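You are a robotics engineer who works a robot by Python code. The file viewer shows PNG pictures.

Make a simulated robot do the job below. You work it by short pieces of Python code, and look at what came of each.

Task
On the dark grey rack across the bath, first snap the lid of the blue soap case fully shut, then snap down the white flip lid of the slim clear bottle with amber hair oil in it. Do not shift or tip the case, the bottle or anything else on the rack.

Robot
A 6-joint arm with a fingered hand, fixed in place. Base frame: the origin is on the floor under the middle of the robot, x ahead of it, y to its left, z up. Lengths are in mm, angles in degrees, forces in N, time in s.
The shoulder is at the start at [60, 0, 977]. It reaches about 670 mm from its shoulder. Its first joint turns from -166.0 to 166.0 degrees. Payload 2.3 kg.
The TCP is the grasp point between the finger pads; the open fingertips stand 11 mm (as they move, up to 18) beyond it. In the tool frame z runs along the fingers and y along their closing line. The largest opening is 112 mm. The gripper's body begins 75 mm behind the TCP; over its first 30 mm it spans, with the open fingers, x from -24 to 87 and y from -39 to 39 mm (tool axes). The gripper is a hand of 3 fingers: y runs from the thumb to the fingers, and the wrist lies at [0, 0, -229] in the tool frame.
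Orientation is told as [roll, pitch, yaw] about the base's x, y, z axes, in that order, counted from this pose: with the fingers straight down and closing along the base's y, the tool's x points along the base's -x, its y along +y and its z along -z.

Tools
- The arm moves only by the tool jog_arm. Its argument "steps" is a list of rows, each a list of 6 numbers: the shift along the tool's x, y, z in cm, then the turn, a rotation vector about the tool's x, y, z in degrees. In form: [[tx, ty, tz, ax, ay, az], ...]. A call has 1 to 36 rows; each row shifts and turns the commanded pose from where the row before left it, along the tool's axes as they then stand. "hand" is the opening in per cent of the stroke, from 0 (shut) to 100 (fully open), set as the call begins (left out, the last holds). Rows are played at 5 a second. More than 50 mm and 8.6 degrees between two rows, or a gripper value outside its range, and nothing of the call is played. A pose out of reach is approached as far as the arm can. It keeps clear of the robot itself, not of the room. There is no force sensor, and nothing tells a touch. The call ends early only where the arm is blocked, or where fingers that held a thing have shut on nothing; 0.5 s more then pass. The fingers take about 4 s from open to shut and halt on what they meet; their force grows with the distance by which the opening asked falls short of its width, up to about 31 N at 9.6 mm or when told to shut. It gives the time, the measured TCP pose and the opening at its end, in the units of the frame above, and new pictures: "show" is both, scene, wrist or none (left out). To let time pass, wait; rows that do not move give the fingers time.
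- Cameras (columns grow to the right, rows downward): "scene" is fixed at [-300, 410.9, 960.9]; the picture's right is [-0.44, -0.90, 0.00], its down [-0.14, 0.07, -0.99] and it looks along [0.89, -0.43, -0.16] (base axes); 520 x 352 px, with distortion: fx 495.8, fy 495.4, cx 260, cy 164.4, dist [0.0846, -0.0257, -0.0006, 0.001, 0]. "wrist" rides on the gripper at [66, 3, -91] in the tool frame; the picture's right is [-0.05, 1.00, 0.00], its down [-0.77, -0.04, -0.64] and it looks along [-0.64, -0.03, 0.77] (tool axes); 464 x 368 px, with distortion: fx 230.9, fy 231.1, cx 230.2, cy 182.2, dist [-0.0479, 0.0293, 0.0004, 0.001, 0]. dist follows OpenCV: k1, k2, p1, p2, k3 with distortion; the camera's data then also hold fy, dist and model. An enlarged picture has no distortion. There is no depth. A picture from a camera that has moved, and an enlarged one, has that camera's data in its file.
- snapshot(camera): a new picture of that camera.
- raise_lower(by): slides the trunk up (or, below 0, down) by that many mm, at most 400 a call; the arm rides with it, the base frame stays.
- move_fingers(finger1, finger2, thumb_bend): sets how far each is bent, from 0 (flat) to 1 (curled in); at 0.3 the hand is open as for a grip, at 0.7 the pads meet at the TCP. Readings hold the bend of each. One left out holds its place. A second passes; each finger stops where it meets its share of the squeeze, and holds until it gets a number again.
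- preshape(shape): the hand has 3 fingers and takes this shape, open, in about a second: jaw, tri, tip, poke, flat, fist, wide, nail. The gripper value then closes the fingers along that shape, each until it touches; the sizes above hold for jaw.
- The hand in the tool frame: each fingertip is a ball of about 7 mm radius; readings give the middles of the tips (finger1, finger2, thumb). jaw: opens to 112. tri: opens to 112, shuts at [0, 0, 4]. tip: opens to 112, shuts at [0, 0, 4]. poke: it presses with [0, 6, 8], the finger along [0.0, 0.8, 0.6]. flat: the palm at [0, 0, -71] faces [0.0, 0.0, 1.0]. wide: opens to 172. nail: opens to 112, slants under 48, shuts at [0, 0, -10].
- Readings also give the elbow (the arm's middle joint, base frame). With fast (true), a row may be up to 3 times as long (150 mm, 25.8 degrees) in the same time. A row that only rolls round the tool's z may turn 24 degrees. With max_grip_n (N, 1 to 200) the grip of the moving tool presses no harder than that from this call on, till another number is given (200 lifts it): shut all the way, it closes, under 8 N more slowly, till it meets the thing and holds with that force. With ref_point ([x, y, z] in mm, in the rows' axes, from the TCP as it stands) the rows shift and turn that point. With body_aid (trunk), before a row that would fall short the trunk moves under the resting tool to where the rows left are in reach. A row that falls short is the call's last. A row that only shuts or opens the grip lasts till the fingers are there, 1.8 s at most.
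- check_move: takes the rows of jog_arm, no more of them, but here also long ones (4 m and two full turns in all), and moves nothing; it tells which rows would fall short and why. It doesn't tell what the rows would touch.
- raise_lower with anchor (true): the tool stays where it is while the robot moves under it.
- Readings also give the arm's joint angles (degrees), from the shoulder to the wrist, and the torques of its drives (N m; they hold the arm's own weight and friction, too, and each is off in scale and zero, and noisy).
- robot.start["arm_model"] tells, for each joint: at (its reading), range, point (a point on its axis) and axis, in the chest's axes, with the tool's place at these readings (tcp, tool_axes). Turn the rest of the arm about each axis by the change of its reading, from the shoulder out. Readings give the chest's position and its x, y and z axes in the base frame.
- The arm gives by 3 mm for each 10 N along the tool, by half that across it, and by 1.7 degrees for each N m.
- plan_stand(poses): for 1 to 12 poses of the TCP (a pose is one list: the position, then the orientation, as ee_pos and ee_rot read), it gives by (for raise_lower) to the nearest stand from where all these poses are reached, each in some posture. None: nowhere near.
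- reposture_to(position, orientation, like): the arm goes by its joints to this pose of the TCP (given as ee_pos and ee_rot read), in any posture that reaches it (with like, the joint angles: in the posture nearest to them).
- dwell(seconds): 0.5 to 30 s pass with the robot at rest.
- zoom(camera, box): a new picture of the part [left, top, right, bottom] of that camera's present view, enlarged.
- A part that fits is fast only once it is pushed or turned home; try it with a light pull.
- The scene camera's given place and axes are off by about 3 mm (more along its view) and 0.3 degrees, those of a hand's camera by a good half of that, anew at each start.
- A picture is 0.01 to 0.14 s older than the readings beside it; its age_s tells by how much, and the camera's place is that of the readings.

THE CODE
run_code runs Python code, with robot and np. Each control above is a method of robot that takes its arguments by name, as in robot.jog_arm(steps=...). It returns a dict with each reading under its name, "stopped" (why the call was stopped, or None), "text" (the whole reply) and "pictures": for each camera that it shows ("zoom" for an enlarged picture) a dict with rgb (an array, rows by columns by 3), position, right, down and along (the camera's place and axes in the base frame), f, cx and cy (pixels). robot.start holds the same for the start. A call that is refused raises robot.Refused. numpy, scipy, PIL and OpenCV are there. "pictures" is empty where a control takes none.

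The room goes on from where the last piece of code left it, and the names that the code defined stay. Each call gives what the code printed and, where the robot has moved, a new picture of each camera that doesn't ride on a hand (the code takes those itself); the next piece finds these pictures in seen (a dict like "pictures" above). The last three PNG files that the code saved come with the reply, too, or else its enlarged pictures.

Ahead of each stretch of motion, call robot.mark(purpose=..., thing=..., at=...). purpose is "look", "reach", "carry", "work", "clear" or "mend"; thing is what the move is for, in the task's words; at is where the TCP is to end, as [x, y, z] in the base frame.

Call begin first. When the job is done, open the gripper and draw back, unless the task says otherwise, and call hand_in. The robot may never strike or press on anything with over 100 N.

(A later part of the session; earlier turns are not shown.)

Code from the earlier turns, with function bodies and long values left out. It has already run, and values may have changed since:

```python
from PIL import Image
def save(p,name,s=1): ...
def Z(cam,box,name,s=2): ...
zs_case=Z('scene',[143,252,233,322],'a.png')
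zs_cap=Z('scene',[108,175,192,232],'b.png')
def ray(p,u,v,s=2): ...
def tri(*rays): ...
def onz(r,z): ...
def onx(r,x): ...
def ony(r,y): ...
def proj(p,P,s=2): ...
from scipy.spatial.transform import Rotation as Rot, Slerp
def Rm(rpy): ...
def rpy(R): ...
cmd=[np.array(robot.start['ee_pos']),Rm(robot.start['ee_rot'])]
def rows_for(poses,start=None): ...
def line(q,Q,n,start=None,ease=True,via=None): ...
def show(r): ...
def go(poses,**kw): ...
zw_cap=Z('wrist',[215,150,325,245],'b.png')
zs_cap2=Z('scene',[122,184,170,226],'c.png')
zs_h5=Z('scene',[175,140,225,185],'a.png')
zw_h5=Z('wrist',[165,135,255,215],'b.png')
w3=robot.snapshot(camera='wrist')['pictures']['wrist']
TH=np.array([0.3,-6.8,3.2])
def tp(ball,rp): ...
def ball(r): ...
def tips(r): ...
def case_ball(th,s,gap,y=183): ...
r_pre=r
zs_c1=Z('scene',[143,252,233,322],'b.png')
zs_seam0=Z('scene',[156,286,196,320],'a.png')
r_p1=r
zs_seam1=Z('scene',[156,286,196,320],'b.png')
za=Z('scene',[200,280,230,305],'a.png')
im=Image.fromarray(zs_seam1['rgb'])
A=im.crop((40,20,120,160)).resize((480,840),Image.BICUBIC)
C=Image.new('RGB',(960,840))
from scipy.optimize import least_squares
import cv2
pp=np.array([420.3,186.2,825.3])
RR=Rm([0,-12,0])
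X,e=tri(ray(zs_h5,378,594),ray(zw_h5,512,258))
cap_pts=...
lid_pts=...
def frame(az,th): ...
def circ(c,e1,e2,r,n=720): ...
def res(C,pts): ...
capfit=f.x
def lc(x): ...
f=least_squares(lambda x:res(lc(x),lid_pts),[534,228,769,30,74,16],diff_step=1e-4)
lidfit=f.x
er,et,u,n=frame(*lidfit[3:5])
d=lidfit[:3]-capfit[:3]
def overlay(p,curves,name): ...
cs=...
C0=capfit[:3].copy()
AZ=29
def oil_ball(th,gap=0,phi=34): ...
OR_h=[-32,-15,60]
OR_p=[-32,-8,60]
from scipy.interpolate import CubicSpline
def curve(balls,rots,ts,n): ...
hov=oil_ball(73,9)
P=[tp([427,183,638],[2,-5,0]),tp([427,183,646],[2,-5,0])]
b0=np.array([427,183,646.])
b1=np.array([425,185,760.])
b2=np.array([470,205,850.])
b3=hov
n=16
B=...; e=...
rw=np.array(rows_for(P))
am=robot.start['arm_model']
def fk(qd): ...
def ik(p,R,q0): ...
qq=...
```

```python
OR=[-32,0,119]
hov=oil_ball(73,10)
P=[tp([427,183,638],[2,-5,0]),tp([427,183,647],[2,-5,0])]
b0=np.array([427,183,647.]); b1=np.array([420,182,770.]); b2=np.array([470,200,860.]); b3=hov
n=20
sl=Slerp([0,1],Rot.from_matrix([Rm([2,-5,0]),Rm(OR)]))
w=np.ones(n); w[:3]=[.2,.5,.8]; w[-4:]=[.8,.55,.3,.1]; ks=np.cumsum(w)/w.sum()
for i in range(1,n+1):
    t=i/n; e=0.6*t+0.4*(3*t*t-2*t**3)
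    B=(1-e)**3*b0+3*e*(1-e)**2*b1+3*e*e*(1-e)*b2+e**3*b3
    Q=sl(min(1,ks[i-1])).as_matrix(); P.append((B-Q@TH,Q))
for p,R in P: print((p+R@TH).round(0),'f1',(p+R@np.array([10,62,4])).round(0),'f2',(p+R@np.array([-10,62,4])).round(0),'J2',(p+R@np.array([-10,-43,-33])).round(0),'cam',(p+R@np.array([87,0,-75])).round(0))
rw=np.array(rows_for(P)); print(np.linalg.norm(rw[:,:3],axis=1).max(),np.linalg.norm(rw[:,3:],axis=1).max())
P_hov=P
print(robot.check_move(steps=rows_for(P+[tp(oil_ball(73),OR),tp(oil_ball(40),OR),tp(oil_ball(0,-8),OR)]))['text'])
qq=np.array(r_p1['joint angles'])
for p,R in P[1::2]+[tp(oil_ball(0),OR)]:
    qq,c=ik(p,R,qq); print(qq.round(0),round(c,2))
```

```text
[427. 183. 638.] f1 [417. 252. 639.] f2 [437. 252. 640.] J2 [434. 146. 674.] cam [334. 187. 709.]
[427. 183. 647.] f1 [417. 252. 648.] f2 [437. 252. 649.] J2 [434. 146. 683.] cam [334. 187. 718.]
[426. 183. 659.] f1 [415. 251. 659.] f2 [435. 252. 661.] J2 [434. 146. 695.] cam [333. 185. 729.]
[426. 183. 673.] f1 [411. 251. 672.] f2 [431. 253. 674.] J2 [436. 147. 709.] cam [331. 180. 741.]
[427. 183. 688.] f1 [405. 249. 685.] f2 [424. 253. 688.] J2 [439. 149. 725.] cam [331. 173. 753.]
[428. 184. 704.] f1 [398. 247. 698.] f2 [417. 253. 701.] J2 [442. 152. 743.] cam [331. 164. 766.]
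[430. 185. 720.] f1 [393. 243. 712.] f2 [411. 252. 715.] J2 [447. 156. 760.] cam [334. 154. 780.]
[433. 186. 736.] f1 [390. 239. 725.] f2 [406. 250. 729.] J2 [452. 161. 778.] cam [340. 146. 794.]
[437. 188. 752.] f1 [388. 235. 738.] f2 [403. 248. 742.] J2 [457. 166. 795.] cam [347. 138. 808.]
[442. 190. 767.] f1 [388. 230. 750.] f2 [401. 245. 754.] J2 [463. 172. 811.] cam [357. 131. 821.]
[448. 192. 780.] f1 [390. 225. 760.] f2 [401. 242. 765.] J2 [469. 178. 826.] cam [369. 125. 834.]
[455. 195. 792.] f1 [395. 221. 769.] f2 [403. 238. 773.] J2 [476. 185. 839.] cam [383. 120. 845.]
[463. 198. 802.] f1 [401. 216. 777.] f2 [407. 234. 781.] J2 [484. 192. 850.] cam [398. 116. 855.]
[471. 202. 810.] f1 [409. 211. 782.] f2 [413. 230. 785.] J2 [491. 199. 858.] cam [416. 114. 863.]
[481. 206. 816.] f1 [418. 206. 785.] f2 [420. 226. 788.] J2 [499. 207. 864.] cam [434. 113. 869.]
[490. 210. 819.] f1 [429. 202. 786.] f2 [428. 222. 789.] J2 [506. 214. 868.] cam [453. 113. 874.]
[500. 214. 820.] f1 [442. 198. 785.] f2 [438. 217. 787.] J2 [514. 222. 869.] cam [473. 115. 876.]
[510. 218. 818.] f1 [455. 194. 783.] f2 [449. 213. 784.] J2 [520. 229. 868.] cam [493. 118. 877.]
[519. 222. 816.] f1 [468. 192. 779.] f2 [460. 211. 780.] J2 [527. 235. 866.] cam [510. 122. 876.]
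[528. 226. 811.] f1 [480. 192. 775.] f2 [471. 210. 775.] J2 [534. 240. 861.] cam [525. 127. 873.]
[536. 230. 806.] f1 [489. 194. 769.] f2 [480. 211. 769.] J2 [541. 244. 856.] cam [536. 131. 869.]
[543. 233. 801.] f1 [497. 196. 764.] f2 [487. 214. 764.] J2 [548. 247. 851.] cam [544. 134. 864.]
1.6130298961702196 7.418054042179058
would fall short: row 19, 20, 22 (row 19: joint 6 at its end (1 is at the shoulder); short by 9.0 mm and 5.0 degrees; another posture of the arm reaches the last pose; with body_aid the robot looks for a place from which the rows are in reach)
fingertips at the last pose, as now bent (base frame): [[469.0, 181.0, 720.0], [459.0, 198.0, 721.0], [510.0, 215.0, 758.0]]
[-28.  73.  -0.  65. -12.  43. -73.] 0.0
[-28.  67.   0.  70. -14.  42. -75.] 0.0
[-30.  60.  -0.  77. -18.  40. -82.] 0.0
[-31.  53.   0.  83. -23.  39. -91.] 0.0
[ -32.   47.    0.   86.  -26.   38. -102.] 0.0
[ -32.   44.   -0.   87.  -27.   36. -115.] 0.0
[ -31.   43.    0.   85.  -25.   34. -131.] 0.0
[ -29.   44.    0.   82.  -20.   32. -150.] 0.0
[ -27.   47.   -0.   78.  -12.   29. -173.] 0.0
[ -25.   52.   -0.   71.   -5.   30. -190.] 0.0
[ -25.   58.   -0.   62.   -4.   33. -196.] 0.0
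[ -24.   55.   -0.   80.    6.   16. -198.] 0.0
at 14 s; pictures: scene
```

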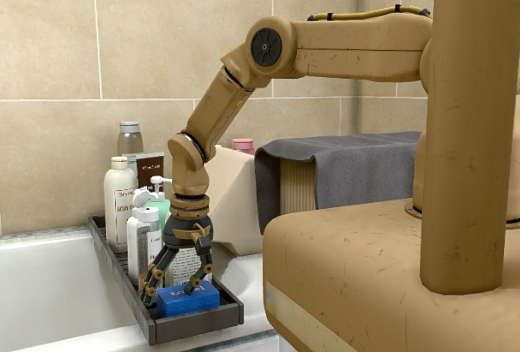

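```python
OR=[-32,0,92]
P=[tp([427,183,638],[2,-5,0]),tp([427,183,647],[2,-5,0])]
n=17
sl=Slerp([0,1],Rot.from_matrix([Rm([2,-5,0]),Rm(OR)]))
w=np.ones(n); w[:3]=[.2,.5,.8]; w[-4:]=[.8,.55,.3,.1]; ks=np.cumsum(w)/w.sum()
for i in range(1,n+1):
    t=i/n; e=0.6*t+0.4*(3*t*t-2*t**3)
    B=(1-e)**3*b0+3*e*(1-e)**2*b1+3*e*e*(1-e)*b2+e**3*b3
    Q=sl(min(1,ks[i-1])).as_matrix(); P.append((B-Q@TH,Q))
for p,R in P[-8:]: print((p+R@TH).round(0),'f1',(p+R@np.array([10,62,4])).round(0),'f2',(p+R@np.array([-10,62,4])).round(0))
rw=np.array(rows_for(P)); print(np.linalg.norm(rw[:,:3],axis=1).max(),np.linalg.norm(rw[:,3:],axis=1).max())
P_hov=P
print(robot.check_move(steps=rows_for(P+[tp(oil_ball(73),OR),tp(oil_ball(40),OR),tp(oil_ball(0,-8),OR)]))['text'])
qq=np.array(r_p1['joint angles'])
for p,R in P[::3]+[tp(oil_ball(0),OR)]:
    qq,c=ik(p,R,qq); print(qq.round(0),round(c,2))
```

```text
[469. 201. 808.] f1 [411. 228. 781.] f2 [421. 245. 784.]
[480. 206. 815.] f1 [420. 225. 786.] f2 [428. 243. 788.]
[491. 210. 819.] f1 [431. 221. 787.] f2 [436. 240. 789.]
[503. 215. 819.] f1 [442. 218. 785.] f2 [446. 238. 787.]
[514. 220. 817.] f1 [455. 216. 782.] f2 [456. 236. 782.]
[525. 225. 813.] f1 [466. 216. 776.] f2 [467. 236. 777.]
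[535. 229. 807.] f1 [477. 218. 770.] f2 [476. 238. 770.]
[543. 233. 801.] f1 [485. 221. 764.] f2 [485. 241. 764.]
1.901433116652387 7.20193950125176
every row is in reach
fingertips at the last pose, as now bent (base frame): [[457.0, 206.0, 721.0], [456.0, 226.0, 722.0], [510.0, 217.0, 759.0]]
[-28.  75.   0.  63. -12.  42. -73.] 0.0
[-29.  67.  -0.  70. -15.  44. -75.] 0.0
[-32.  56.  -0.  76. -25.  47. -84.] 0.0
[ -34.   49.   -0.   77.  -33.   50. -100.] 0.0
[ -35.   49.   -0.   72.  -38.   50. -117.] 0.0
[ -34.   53.    0.   67.  -39.   44. -134.] 0.0
[ -33.   63.   -0.   52.  -37.   47. -146.] 0.0
[ -33.   58.   -0.   73.  -46.   30. -125.] 0.0
at 14 s; pictures: scene
```

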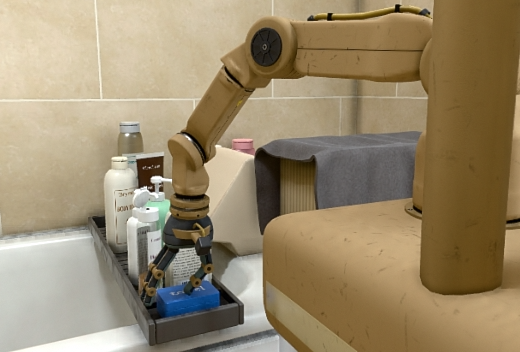

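```python
OR=[-32,0,100]
hov=oil_ball(73,11)
P=[tp([427,183,638],[2,-5,0]),tp([427,183,647],[2,-5,0])]
n=18
sl=Slerp([0,1],Rot.from_matrix([Rm([2,-5,0]),Rm(OR)]))
w=np.ones(n); w[:3]=[.2,.5,.8]; w[-4:]=[.8,.55,.3,.1]; ks=np.cumsum(w)/w.sum()
b2=np.array([478,204,868.]); b3=hov+[0,0,2]
for i in range(1,n+1):
    t=i/n; e=0.5*t+0.5*(3*t*t-2*t**3)
    B=(1-e)**3*b0+3*e*(1-e)**2*b1+3*e*e*(1-e)*b2+e**3*b3
    Q=sl(min(1,ks[i-1])).as_matrix(); P.append((B-Q@TH,Q))
txt=robot.check_move(steps=rows_for(P+[tp(oil_ball(73),OR),tp(oil_ball(40),OR),tp(oil_ball(0,-8),OR)]))['text']; print(txt)
if txt.startswith('every row'):
    robot.mark(purpose='reach',thing='white flip lid of the hair oil bottle',at=P[-1][0].round().tolist())
    r=go(P,show='wrist'); print(tips(r)); r_h=r
    w4=r['pictures']['wrist']; save(w4,'a.png',2)
    zs_hov=Z('scene',[112,170,182,228],'b.png')
    zs_c2=Z('scene',[143,252,233,322],'c.png')
```

```text
every row is in reach
fingertips at the last pose, as now bent (base frame): [[459.0, 198.0, 720.0], [455.0, 217.0, 721.0], [510.0, 217.0, 758.0]]
{'stopped': None, 'time_s': 18.4, 'ee_pos': [534.7, 230.2, 802.2], 'ee_rot': [-32.0, 0.1, 100.0], 'bend': [0.3, 0.3, 0.7], 'fingertips': [[10.5, 61.6, 4.9], [-10.3, 61.7, 4.0], [1.3, -8.2, 3.2]], 'joint angles': [-30.4, 59.3, 0.0, 58.3, -29.5, 39.0, -156.1], 'joint torques': [0.1, -8.01, 0.23, -2.31, -0.2, -0.27, 0.05], 'chest position': [0.7, 1.6, 976.9]}
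cmd [536.1 232.1 803. ] [-32.   0. 100.]
[[487.6 211.2 765.4]
 [483.5 231.6 766.1]
 [543.4 230.4 803.8]]
b.png (353, 520, 3) {'f': 3026.8, 'cx': 946.3, 'cy': -34.4}
c.png (353, 520, 3) {'f': 2521.0, 'cx': 623.8, 'cy': -443.0}
at 18 s; pictures: scene, a.png, b.png, c.png
```

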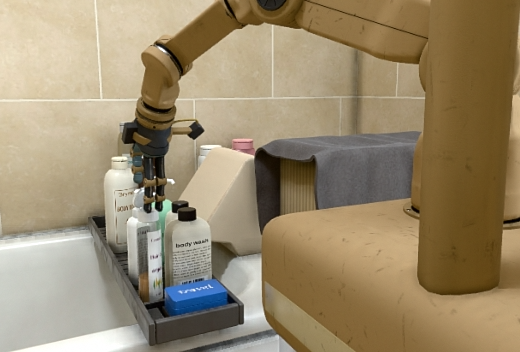

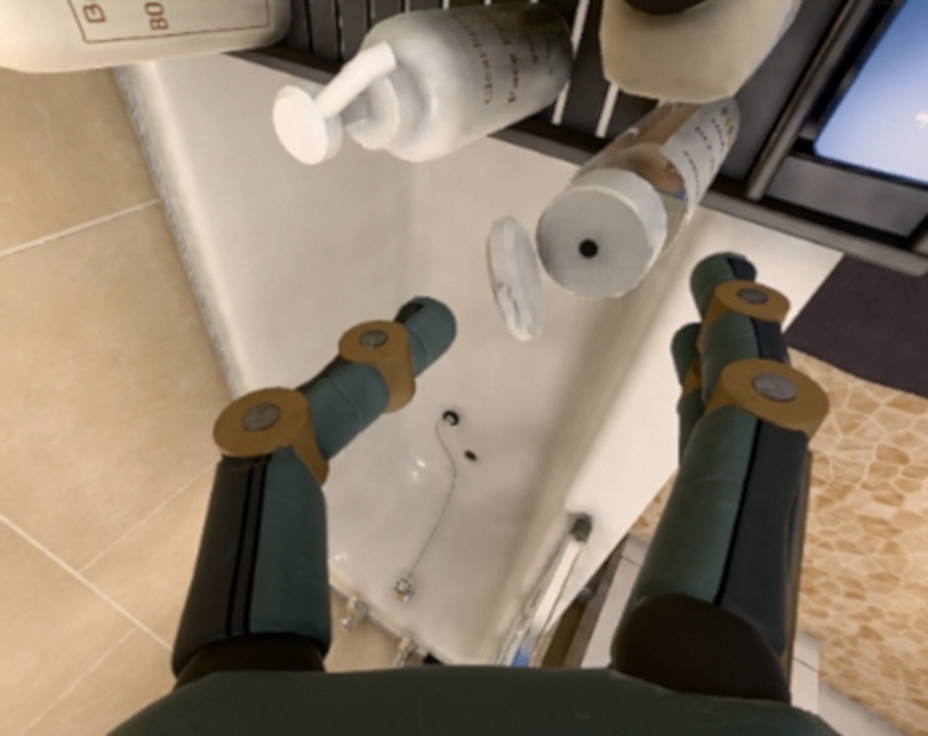

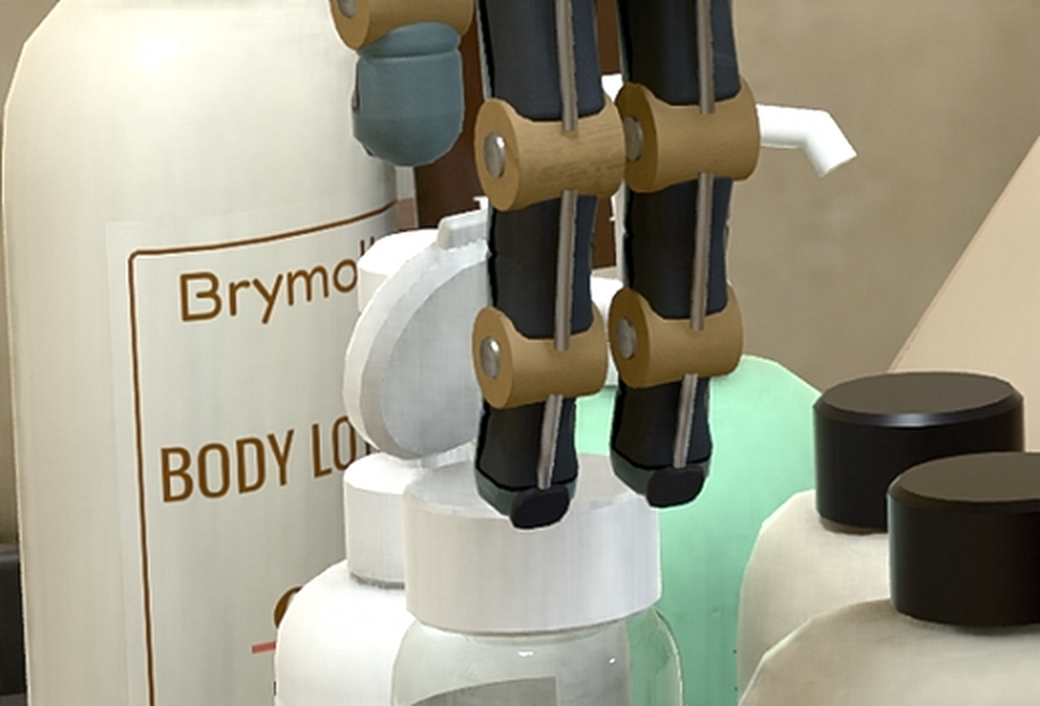

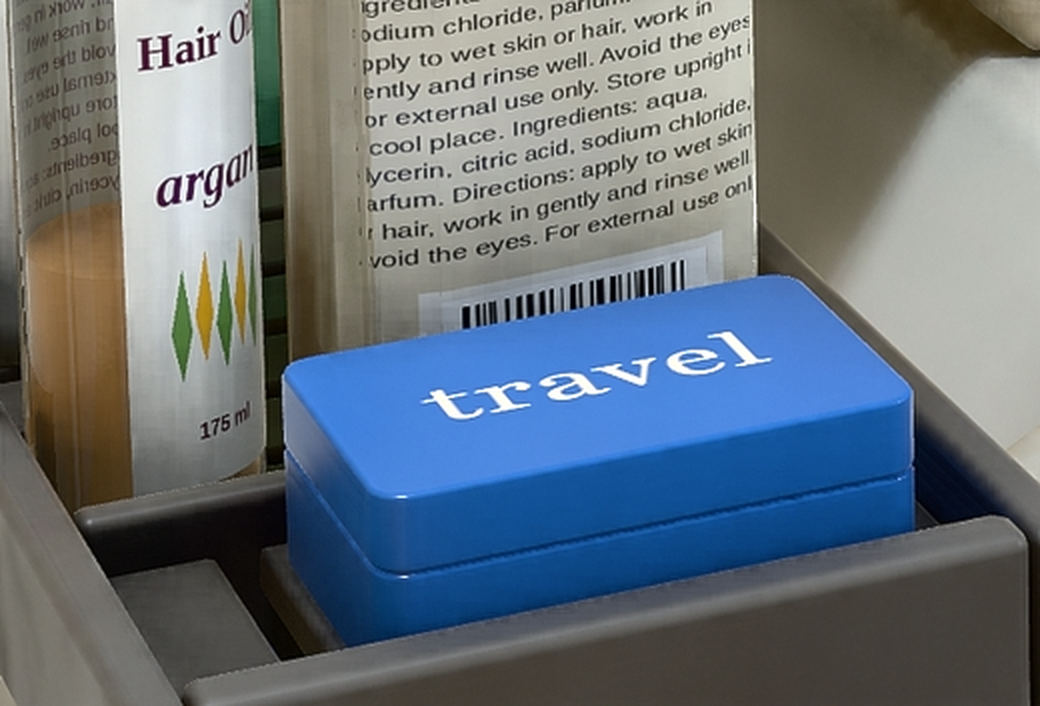

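```python
for n,a,b in [('near +y seam',(300,586),(388,574)),('near -y seam',(832,483),(908,470))]:
    print(n,onz(ray(zs_case,*a),617),onz(ray(zs_c2,*b),617))
print('t',onz(ray(zs_c1,348,415),630),onz(ray(zs_c2,422,404),630),'l',onz(ray(zs_c1,703,372),630),onz(ray(zs_c2,772,360),630))
zw_hov=Z('wrist',[190,70,345,195],'a.png')
er,et,u,n=frame(*lidfit[3:5])
cs=[(lc(lidfit),(255,0,0)),(circ(lidfit[:3]+5*n,et,u,17.1),(0,0,255)),(circ(capfit[:3],np.array([1,0,0]),np.array([0,1,0]),capfit[3]),(0,160,0))]
def ballc(p,B,rad=7):
    d=B-p['position']; d/=np.linalg.norm(d); e1=np.cross(d,[0,0,1]); e1/=np.linalg.norm(e1); return circ(B,e1,np.cross(d,e1),rad)
overlay(zw_hov,cs+[(ballc(zw_hov,ball(r_h)),(255,255,0))],'a.png')
overlay(zs_hov,cs+[(ballc(zs_hov,t),(255,255,0)) for t in tips(r_h)],'b.png')
zw_c3=Z('wrist',[330,0,464,140],'c.png')
```

```text
near +y seam [418.4 223.  617. ] [416.5 209.6 617. ]
near -y seam [417.5 136.1 617. ] [416.7 123.2 617. ]
t [448.  206.6 630. ] [447.  194.7 630. ] l [439.3 149.8 630. ] [439. 138. 630.]
a.png (374, 464, 3) {'f': 680.5, 'cx': 120.2, 'cy': 335.7}
c.png (374, 464, 3) {'f': 603.0, 'cx': -161.2, 'cy': 484.8}
at 18 s; pictures: a.png, b.png, c.png
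```

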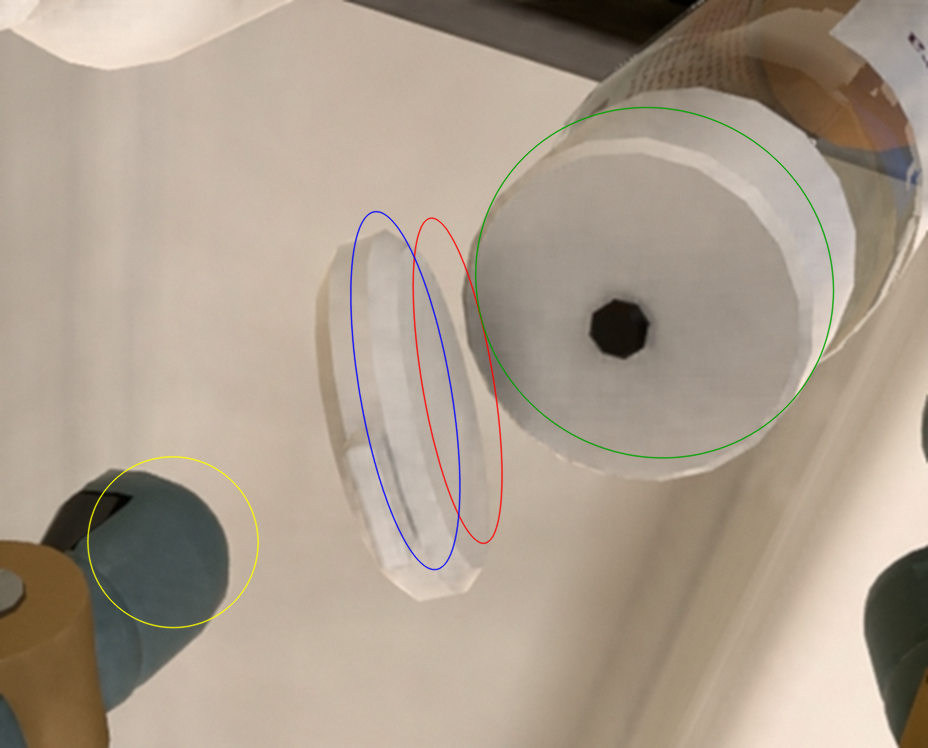

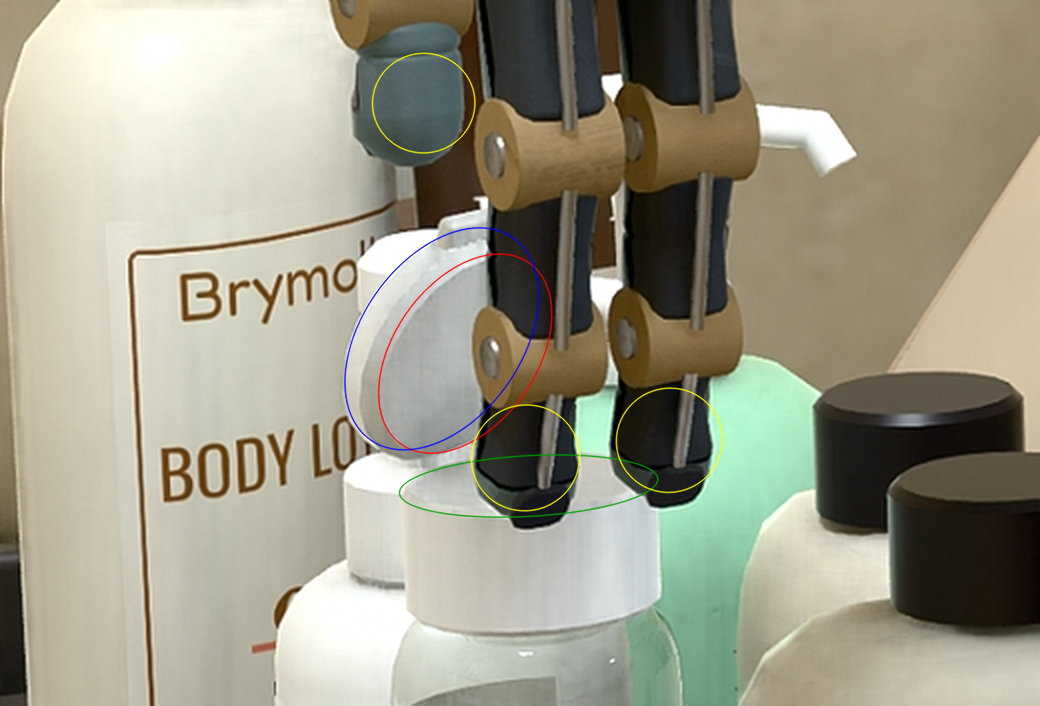

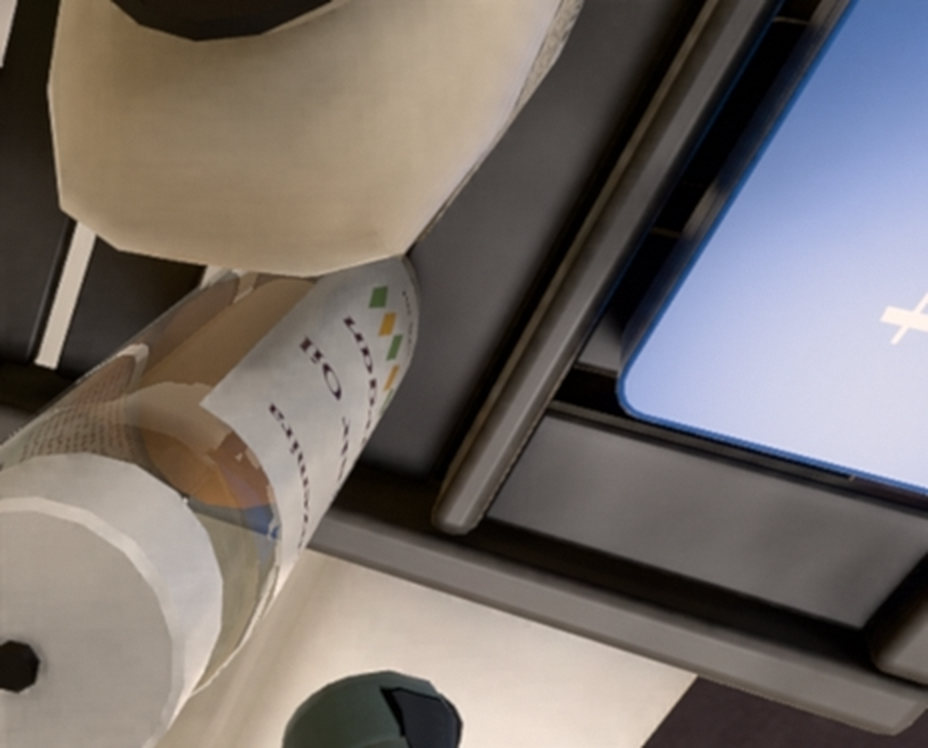

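```python
Bv,e=tri(ray(zs_hov,409,112),ray(zw_hov,143,555)); print('ball',Bv,e,'reading',ball(r_h),'cmd',(cmd[0]+cmd[1]@TH).round(1))
print('orifice',tri(ray(zs_cap2,550,414),ray(zw_hov,619,329)))
print('tab +y',tri(ray(zs_cap,407,164),ray(zw_hov,398,566)),'tab -y',tri(ray(zs_cap,470,152),ray(zw_hov,360,450)))
cap_pts2=[(zw_hov,[(462,295),(472,243),(500,195),(545,158),(600,139),(660,138),(720,157),(775,195),(813,250),(828,310),(818,372),(790,418),(745,458),(690,478),(630,478),(570,459),(515,420),(478,362)]),cap_pts[1]]
f=least_squares(lambda x:res(circ(x[:3],np.array([1,0,0]),np.array([0,1,0]),x[3]),cap_pts2),[522,222,752,18],diff_step=1e-4); print('cap',f.x.round(1),np.std(f.fun)); cap2=f.x
print('ball in tool',(Rm(r_h['ee_rot']).T@(Bv-np.array(r_h['ee_pos']))).round(1))
zs_bot0=Z('scene',[120,185,175,310],'a.png')
```

```text
ball [545.9 232.6 803. ] [1.1, 1.1] reading [543.4 230.4 803.8] cmd [543.5 233.1 803.9]
orifice (array([523.5, 223.2, 755.1]), [1.4, 1.4])
tab +y (array([527.8, 232.2, 790.6]), [1.2, 1.2]) tab -y (array([533.3, 222.5, 790.5]), [1.4, 1.4])
cap [523.4 224.2 752.8  17.9] 6.463019573076133
ball in tool [ -0.4 -10.1   5.4]
a.png (353, 520, 3) {'f': 1412.3, 'cx': 578.3, 'cy': -58.7}
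at 18 s; pictures: a.png
```

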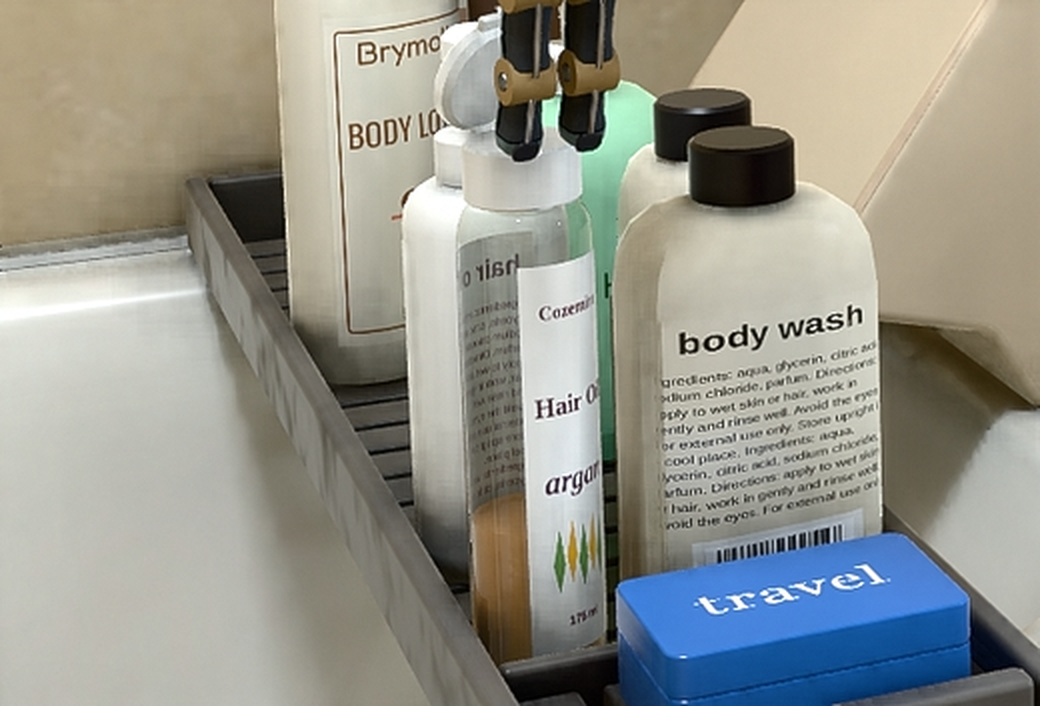

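```python
OFF=np.array([3.0,-0.7,-1.4])
def ob(th,gap=0.4): return tp(oil_ball(th,gap)-OFF,OR)
P=line(*ob(73,2),4,ease=False)+[ob(72,0.6)]+[ob(th) for th in np.linspace(69,40,8)]
robot.mark(purpose='work',thing='white flip lid of the hair oil bottle',at=P[-1][0].round().tolist())
r=go(P)
zw_s1=Z('wrist',[170,70,325,195],'a.png')
zs_s1=Z('scene',[112,170,182,228],'b.png'); overlay(zs_s1,cs[2:],'b.png')
zs_bot1=Z('scene',[120,185,175,310],'c.png')
```

```text
{'stopped': None, 'time_s': 21.4, 'ee_pos': [512.8, 221.2, 787.1], 'ee_rot': [-32.0, 0.0, 99.9], 'bend': [0.3, 0.3, 0.7], 'fingertips': [[10.5, 61.6, 4.9], [-10.3, 61.7, 4.0], [1.3, -8.2, 3.2]], 'joint angles': [-30.9, 54.2, 0.0, 73.7, -34.6, 28.0, -143.6], 'joint torques': [0.33, -7.72, 0.34, -2.07, -0.17, -0.22, 0.05], 'chest position': [0.5, 1.6, 976.9]}
cmd [513.1 221.7 785.3] [-32.   0. 100.]
a.png (374, 464, 3) {'f': 681.3, 'cx': 180.3, 'cy': 335.7}
b.png (353, 520, 3) {'f': 3026.8, 'cx': 946.3, 'cy': -34.4}
c.png (353, 520, 3) {'f': 1412.3, 'cx': 578.3, 'cy': -58.7}
at 22 s; pictures: scene, a.png, b.png, c.png
```

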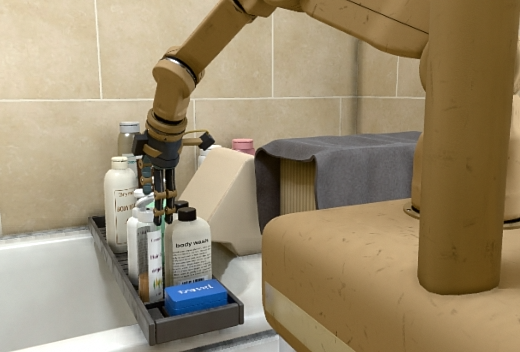

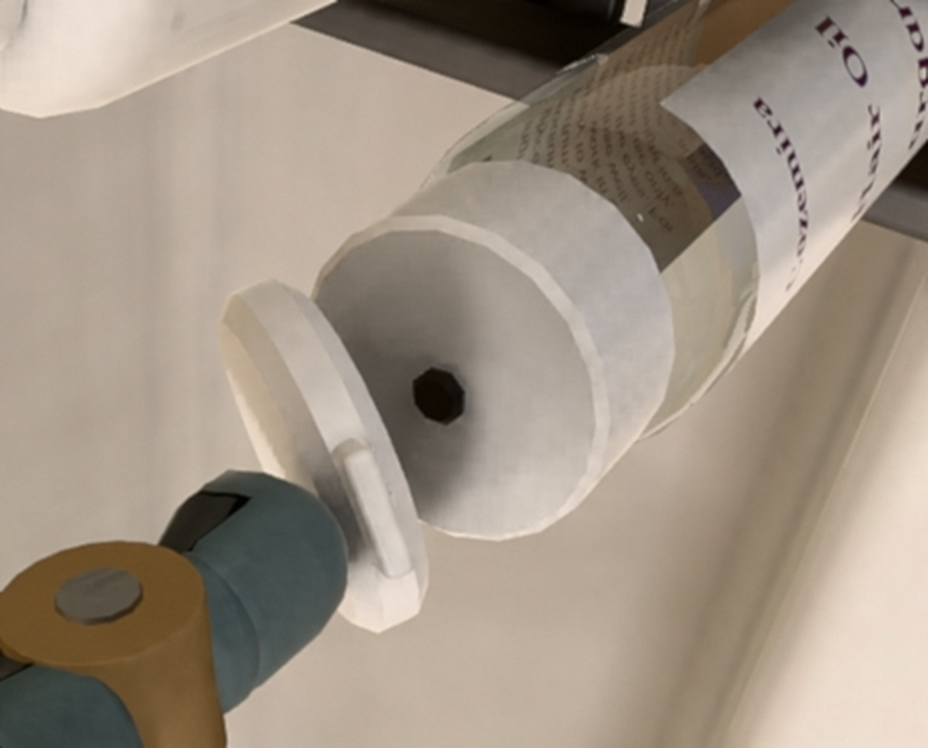

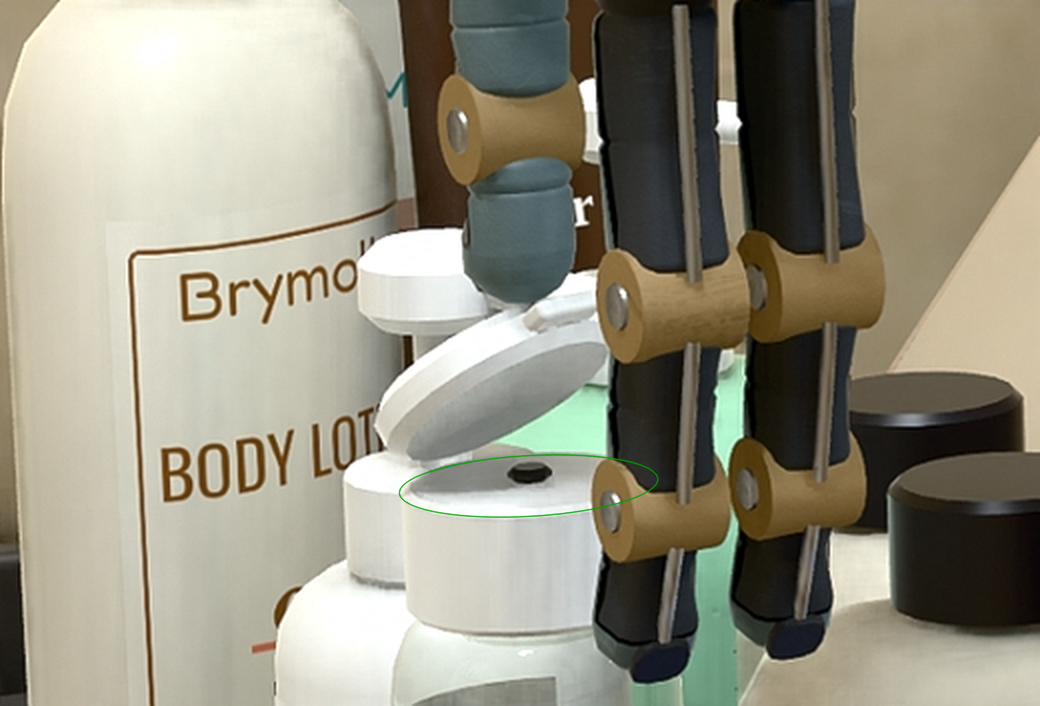

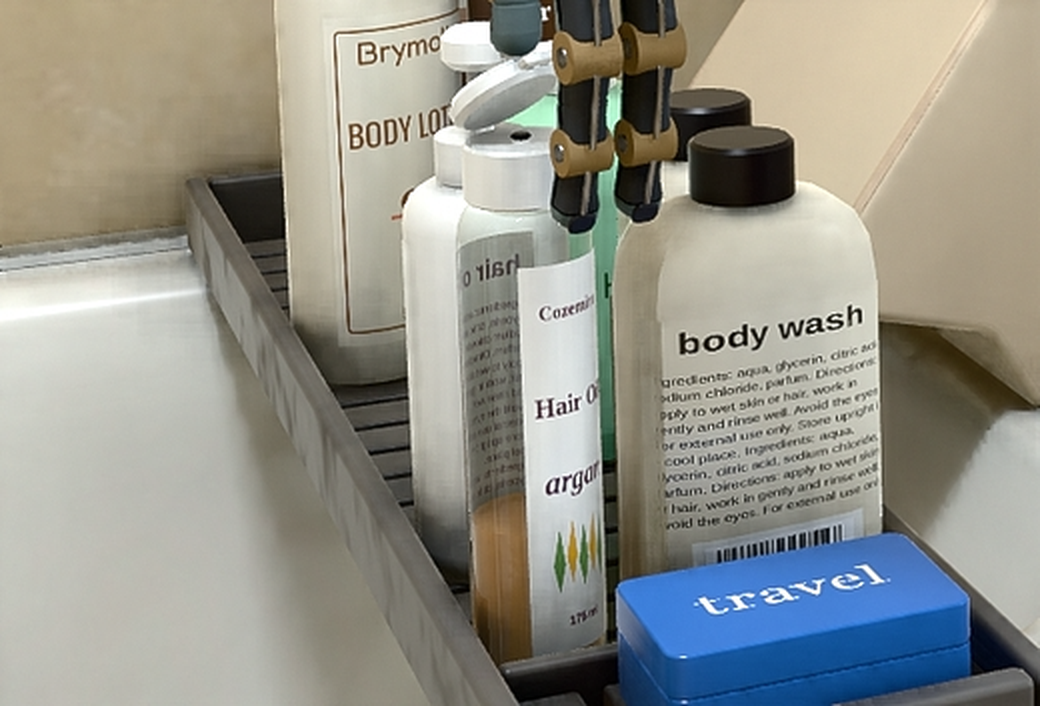

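```python
Bv,e=tri(ray(zs_s1,521,250),ray(zw_s1,261,556)); Ov,e2=tri(ray(zs_s1,530,471),ray(zw_s1,439,395))
print(Bv,e,Ov,e2,'planned',oil_ball(40,0.4).round(1))
er,et,_,_=frame(AZ,0)
d=Bv-Ov+np.array([0,0,2.3]); print('ball rel cap: r,t,z',d@er,d@et,d[2]); d=oil_ball(40,.4)-C0; print(d@er,d@et,d[2])
```

```text
[523.4 222.2 786. ] [0.3, 0.3] [523.9 222.1 754.4] [0.4, 0.4] planned [523.5 222.  784.7]
ball rel cap: r,t,z -0.38882889154506695 0.32986678083710314 33.90000000000002
-0.11130129197475368 -8.711587110372615e-15 32.61411148943887
at 22 s; pictures: none, as the robot has not moved
```

```python
OFF=np.array([2.9,-0.5,-0.2])
def ob2(th): 
    b=oil_ball(th,0.4)+er*1.5*(40-th)/40
    return tp(b-OFF,OR)
P=[ob2(th) for th in (38,34,30,26,22,18,14,11,8,5)]
robot.mark(purpose='work',thing='white flip lid of the hair oil bottle',at=P[-1][0].round().tolist())
r=go(P); r_b0=r
zw_s2=Z('wrist',[160,80,315,205],'a.png')
zs_s2=Z('scene',[122,190,170,228],'b.png'); overlay(zs_s2,cs[2:],'b.png')
zs_bot2=Z('scene',[120,185,175,310],'c.png')
```

```text
{'stopped': None, 'time_s': 24.0, 'ee_pos': [506.8, 218.7, 768.4], 'ee_rot': [-32.0, 0.1, 99.9], 'bend': [0.3, 0.3, 0.7], 'fingertips': [[10.5, 61.6, 4.9], [-10.3, 61.7, 4.0], [1.3, -8.2, 3.2]], 'joint angles': [-30.9, 55.2, 0.0, 77.3, -39.3, 23.3, -136.2], 'joint torques': [-0.14, -7.65, 0.14, -2.03, -0.14, -0.22, 0.04], 'chest position': [0.5, 1.6, 976.9]}
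cmd [505.8 217.4 767.8] [-32.   0. 100.]
a.png (374, 464, 3) {'f': 682.7, 'cx': 210.3, 'cy': 306.0}
b.png (353, 520, 3) {'f': 4611.5, 'cx': 1315.6, 'cy': -237.3}
c.png (353, 520, 3) {'f': 1412.3, 'cx': 578.3, 'cy': -58.7}
at 24 s; pictures: scene, a.png, b.png, c.png
```

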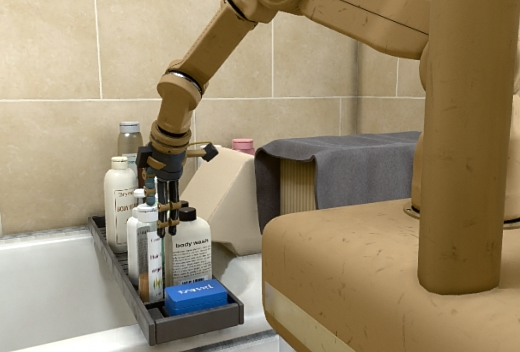

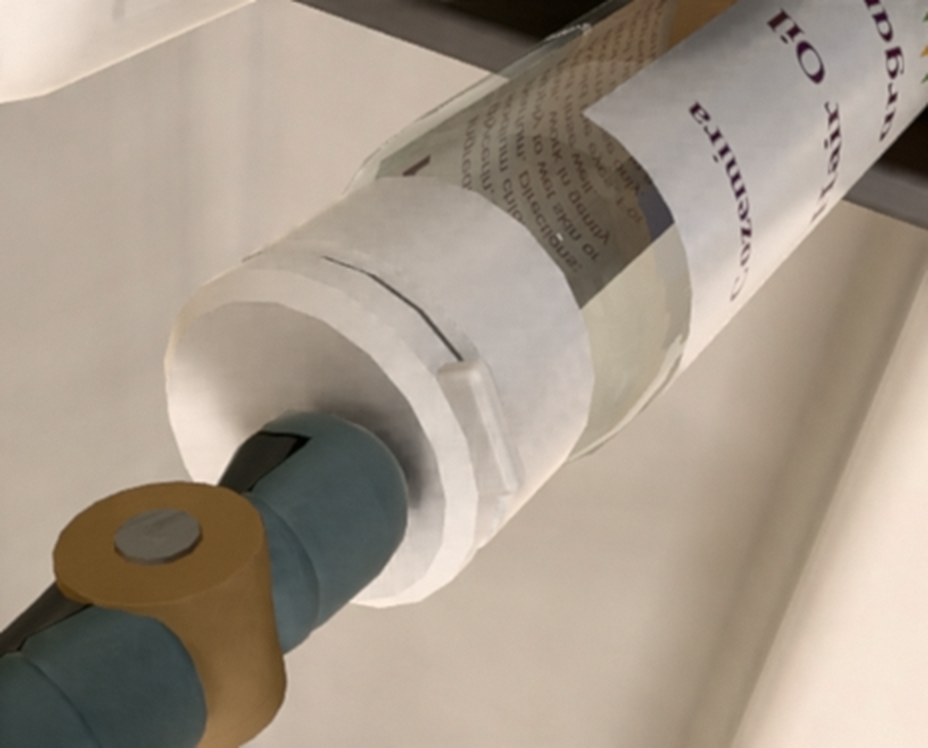

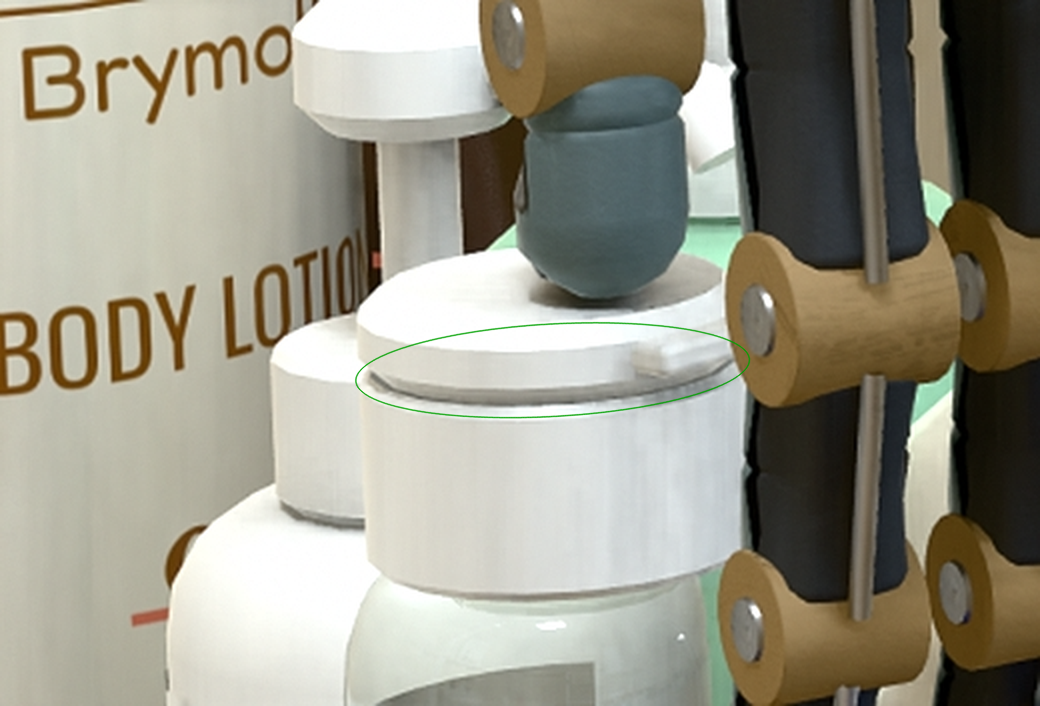

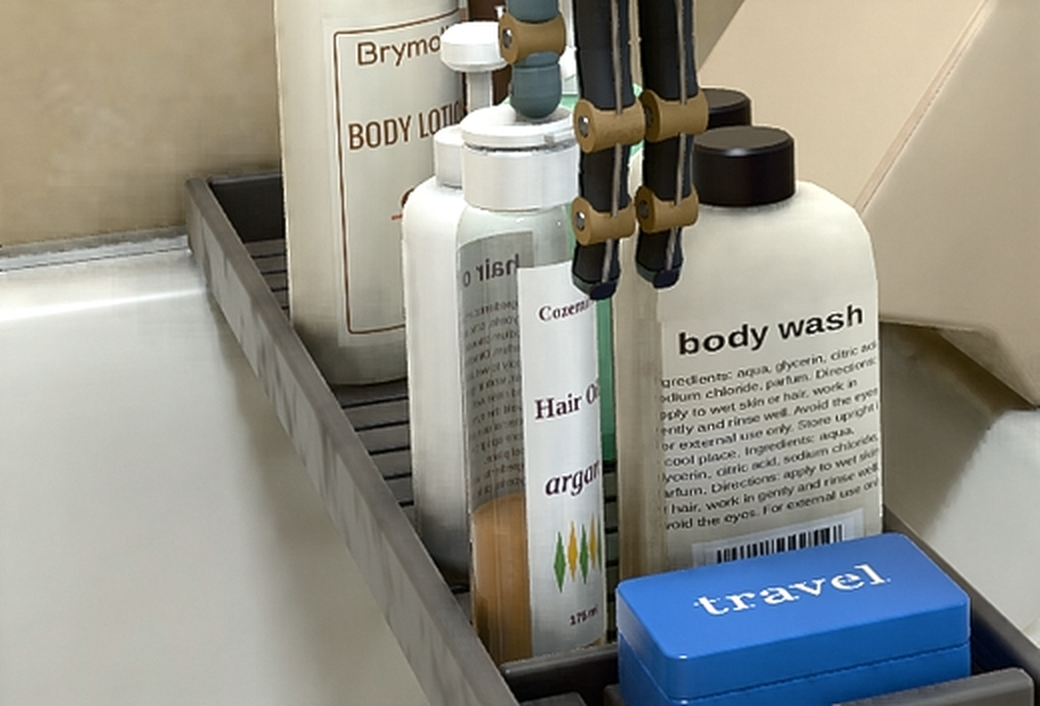

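```python
def lid_curves(th,Cc):
    er,et,u,n=frame(AZ,th); H=Cc+17.5*er+np.array([0,0,0.8]); c=H+17.5*u-0.8*n
    return [(circ(c+1.7*n,et,u,17.2),(255,0,0)),(circ(c+5.0*n,et,u,17.2),(0,0,255))]
zs_s3=Z('scene',[132,202,164,224],'a.png')
Cc=C0+np.array([0,-0.3,0])
overlay(zs_s3,lid_curves(0,Cc),'b.png')
Bv,e=tri(ray(zs_s2,603,217),ray(zw_s2,321,497)); print(Bv,e)
print('tab',tri(ray(zs_s2,652,350),ray(zw_s2,512,490)))
zw_s3=Z('wrist',[180,100,270,185],'c.png')
```

```text
a.png (353, 520, 3) {'f': 7462.3, 'cx': 1938.0, 'cy': -552.8}
[515.5 219.2 768.1] [0.4, 0.4]
tab (array([502.8, 218.1, 758.4]), [0.3, 0.3])
c.png (374, 464, 3) {'f': 1007.1, 'cx': 255.1, 'cy': 361.4}
at 24 s; pictures: a.png, b.png, c.png
```

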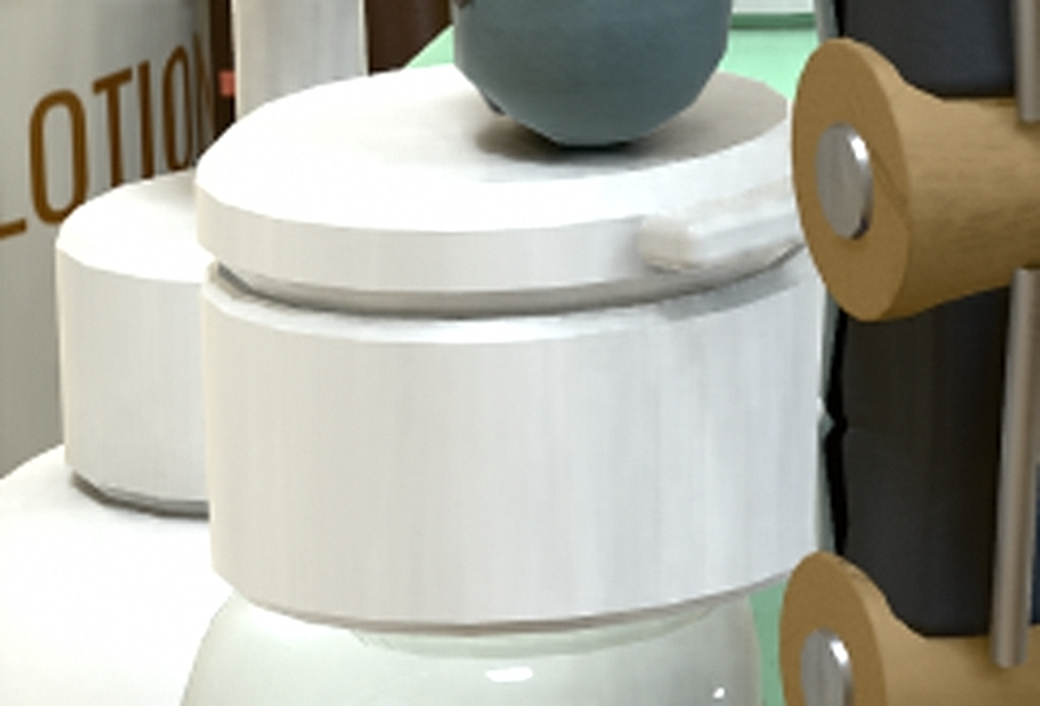

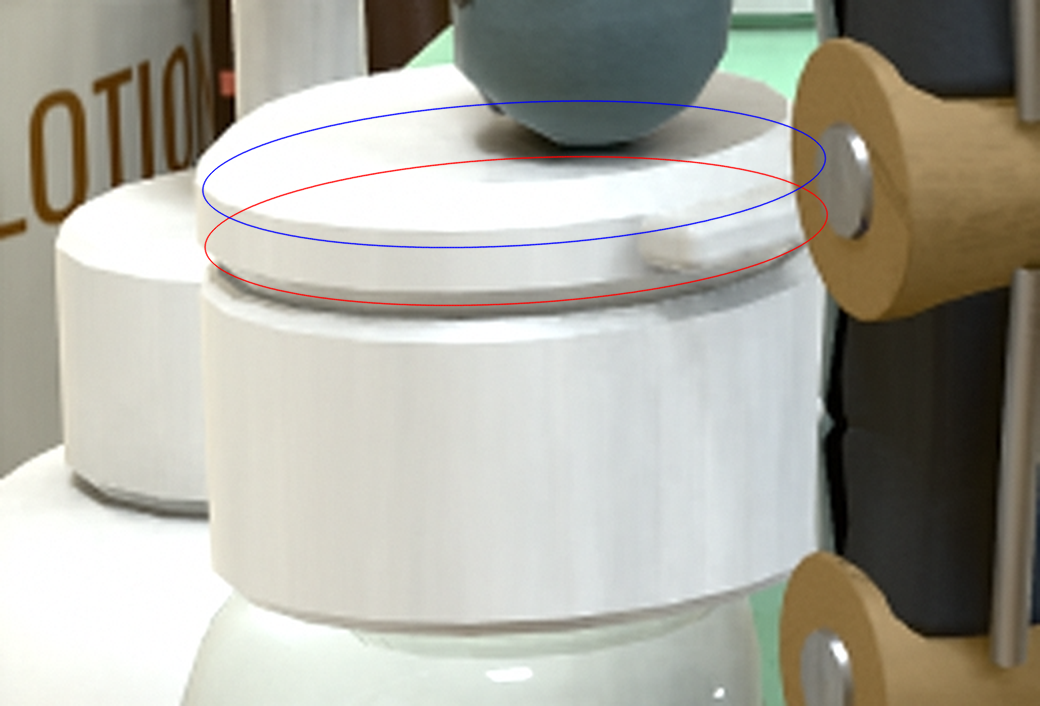

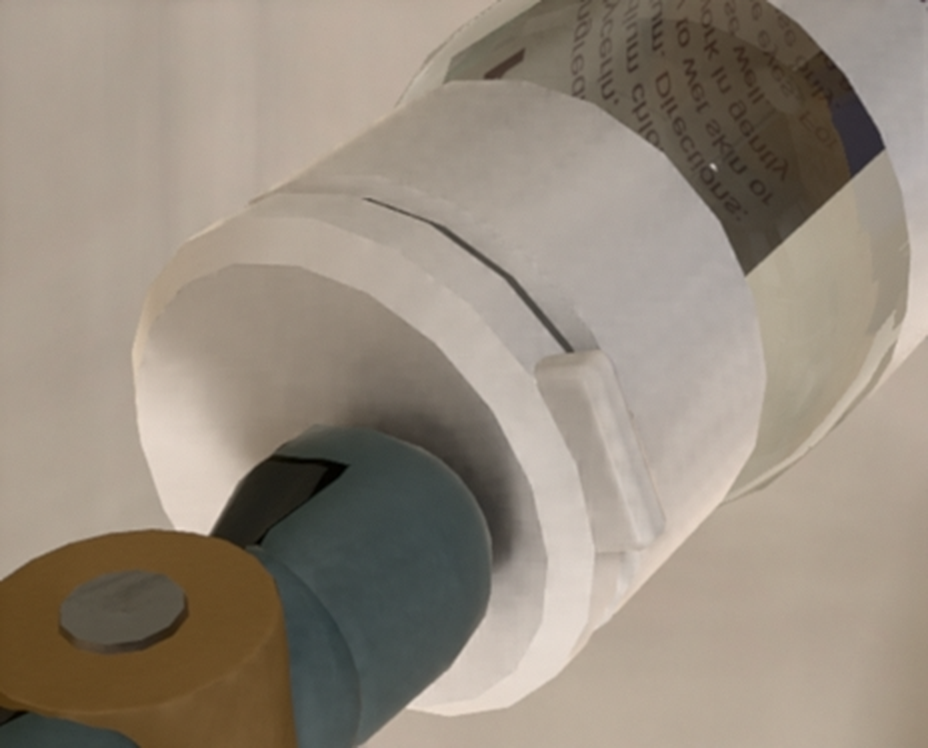

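```python
p_top=cmd[0].copy()
P=[(p_top-np.array([0,0,d]),cmd[1]) for d in (1,2,3,4,5)]
robot.mark(purpose='work',thing='white flip lid of the hair oil bottle',at=P[-1][0].round().tolist())
r=go(P); r_b1=r
zs_s4=Z('scene',[132,202,164,224],'a.png'); overlay(zs_s4,lid_curves(0,Cc),'a.png')
zw_s4=Z('wrist',[180,100,270,185],'b.png')
zs_bot3=Z('scene',[120,185,175,310],'c.png')
```

```text
{'stopped': None, 'time_s': 25.4, 'ee_pos': [506.3, 218.2, 768.7], 'ee_rot': [-32.6, -0.1, 99.9], 'bend': [0.3, 0.3, 0.73], 'fingertips': [[10.5, 61.6, 4.9], [-10.3, 61.7, 4.0], [-0.4, -4.1, 1.6]], 'joint angles': [-30.9, 55.2, 0.0, 77.8, -40.6, 22.5, -134.3], 'joint torques': [-0.16, -1.51, 0.38, 1.95, 0.35, 1.02, -0.01], 'chest position': [-1.8, 1.3, 977.6]}
cmd [505.8 217.4 762.8] [-32.   0. 100.]
a.png (353, 520, 3) {'f': 7462.3, 'cx': 1938.0, 'cy': -552.8}
b.png (374, 464, 3) {'f': 1007.1, 'cx': 255.1, 'cy': 361.4}
c.png (353, 520, 3) {'f': 1412.3, 'cx': 578.3, 'cy': -58.7}
at 25 s; pictures: scene, a.png, b.png, c.png
```

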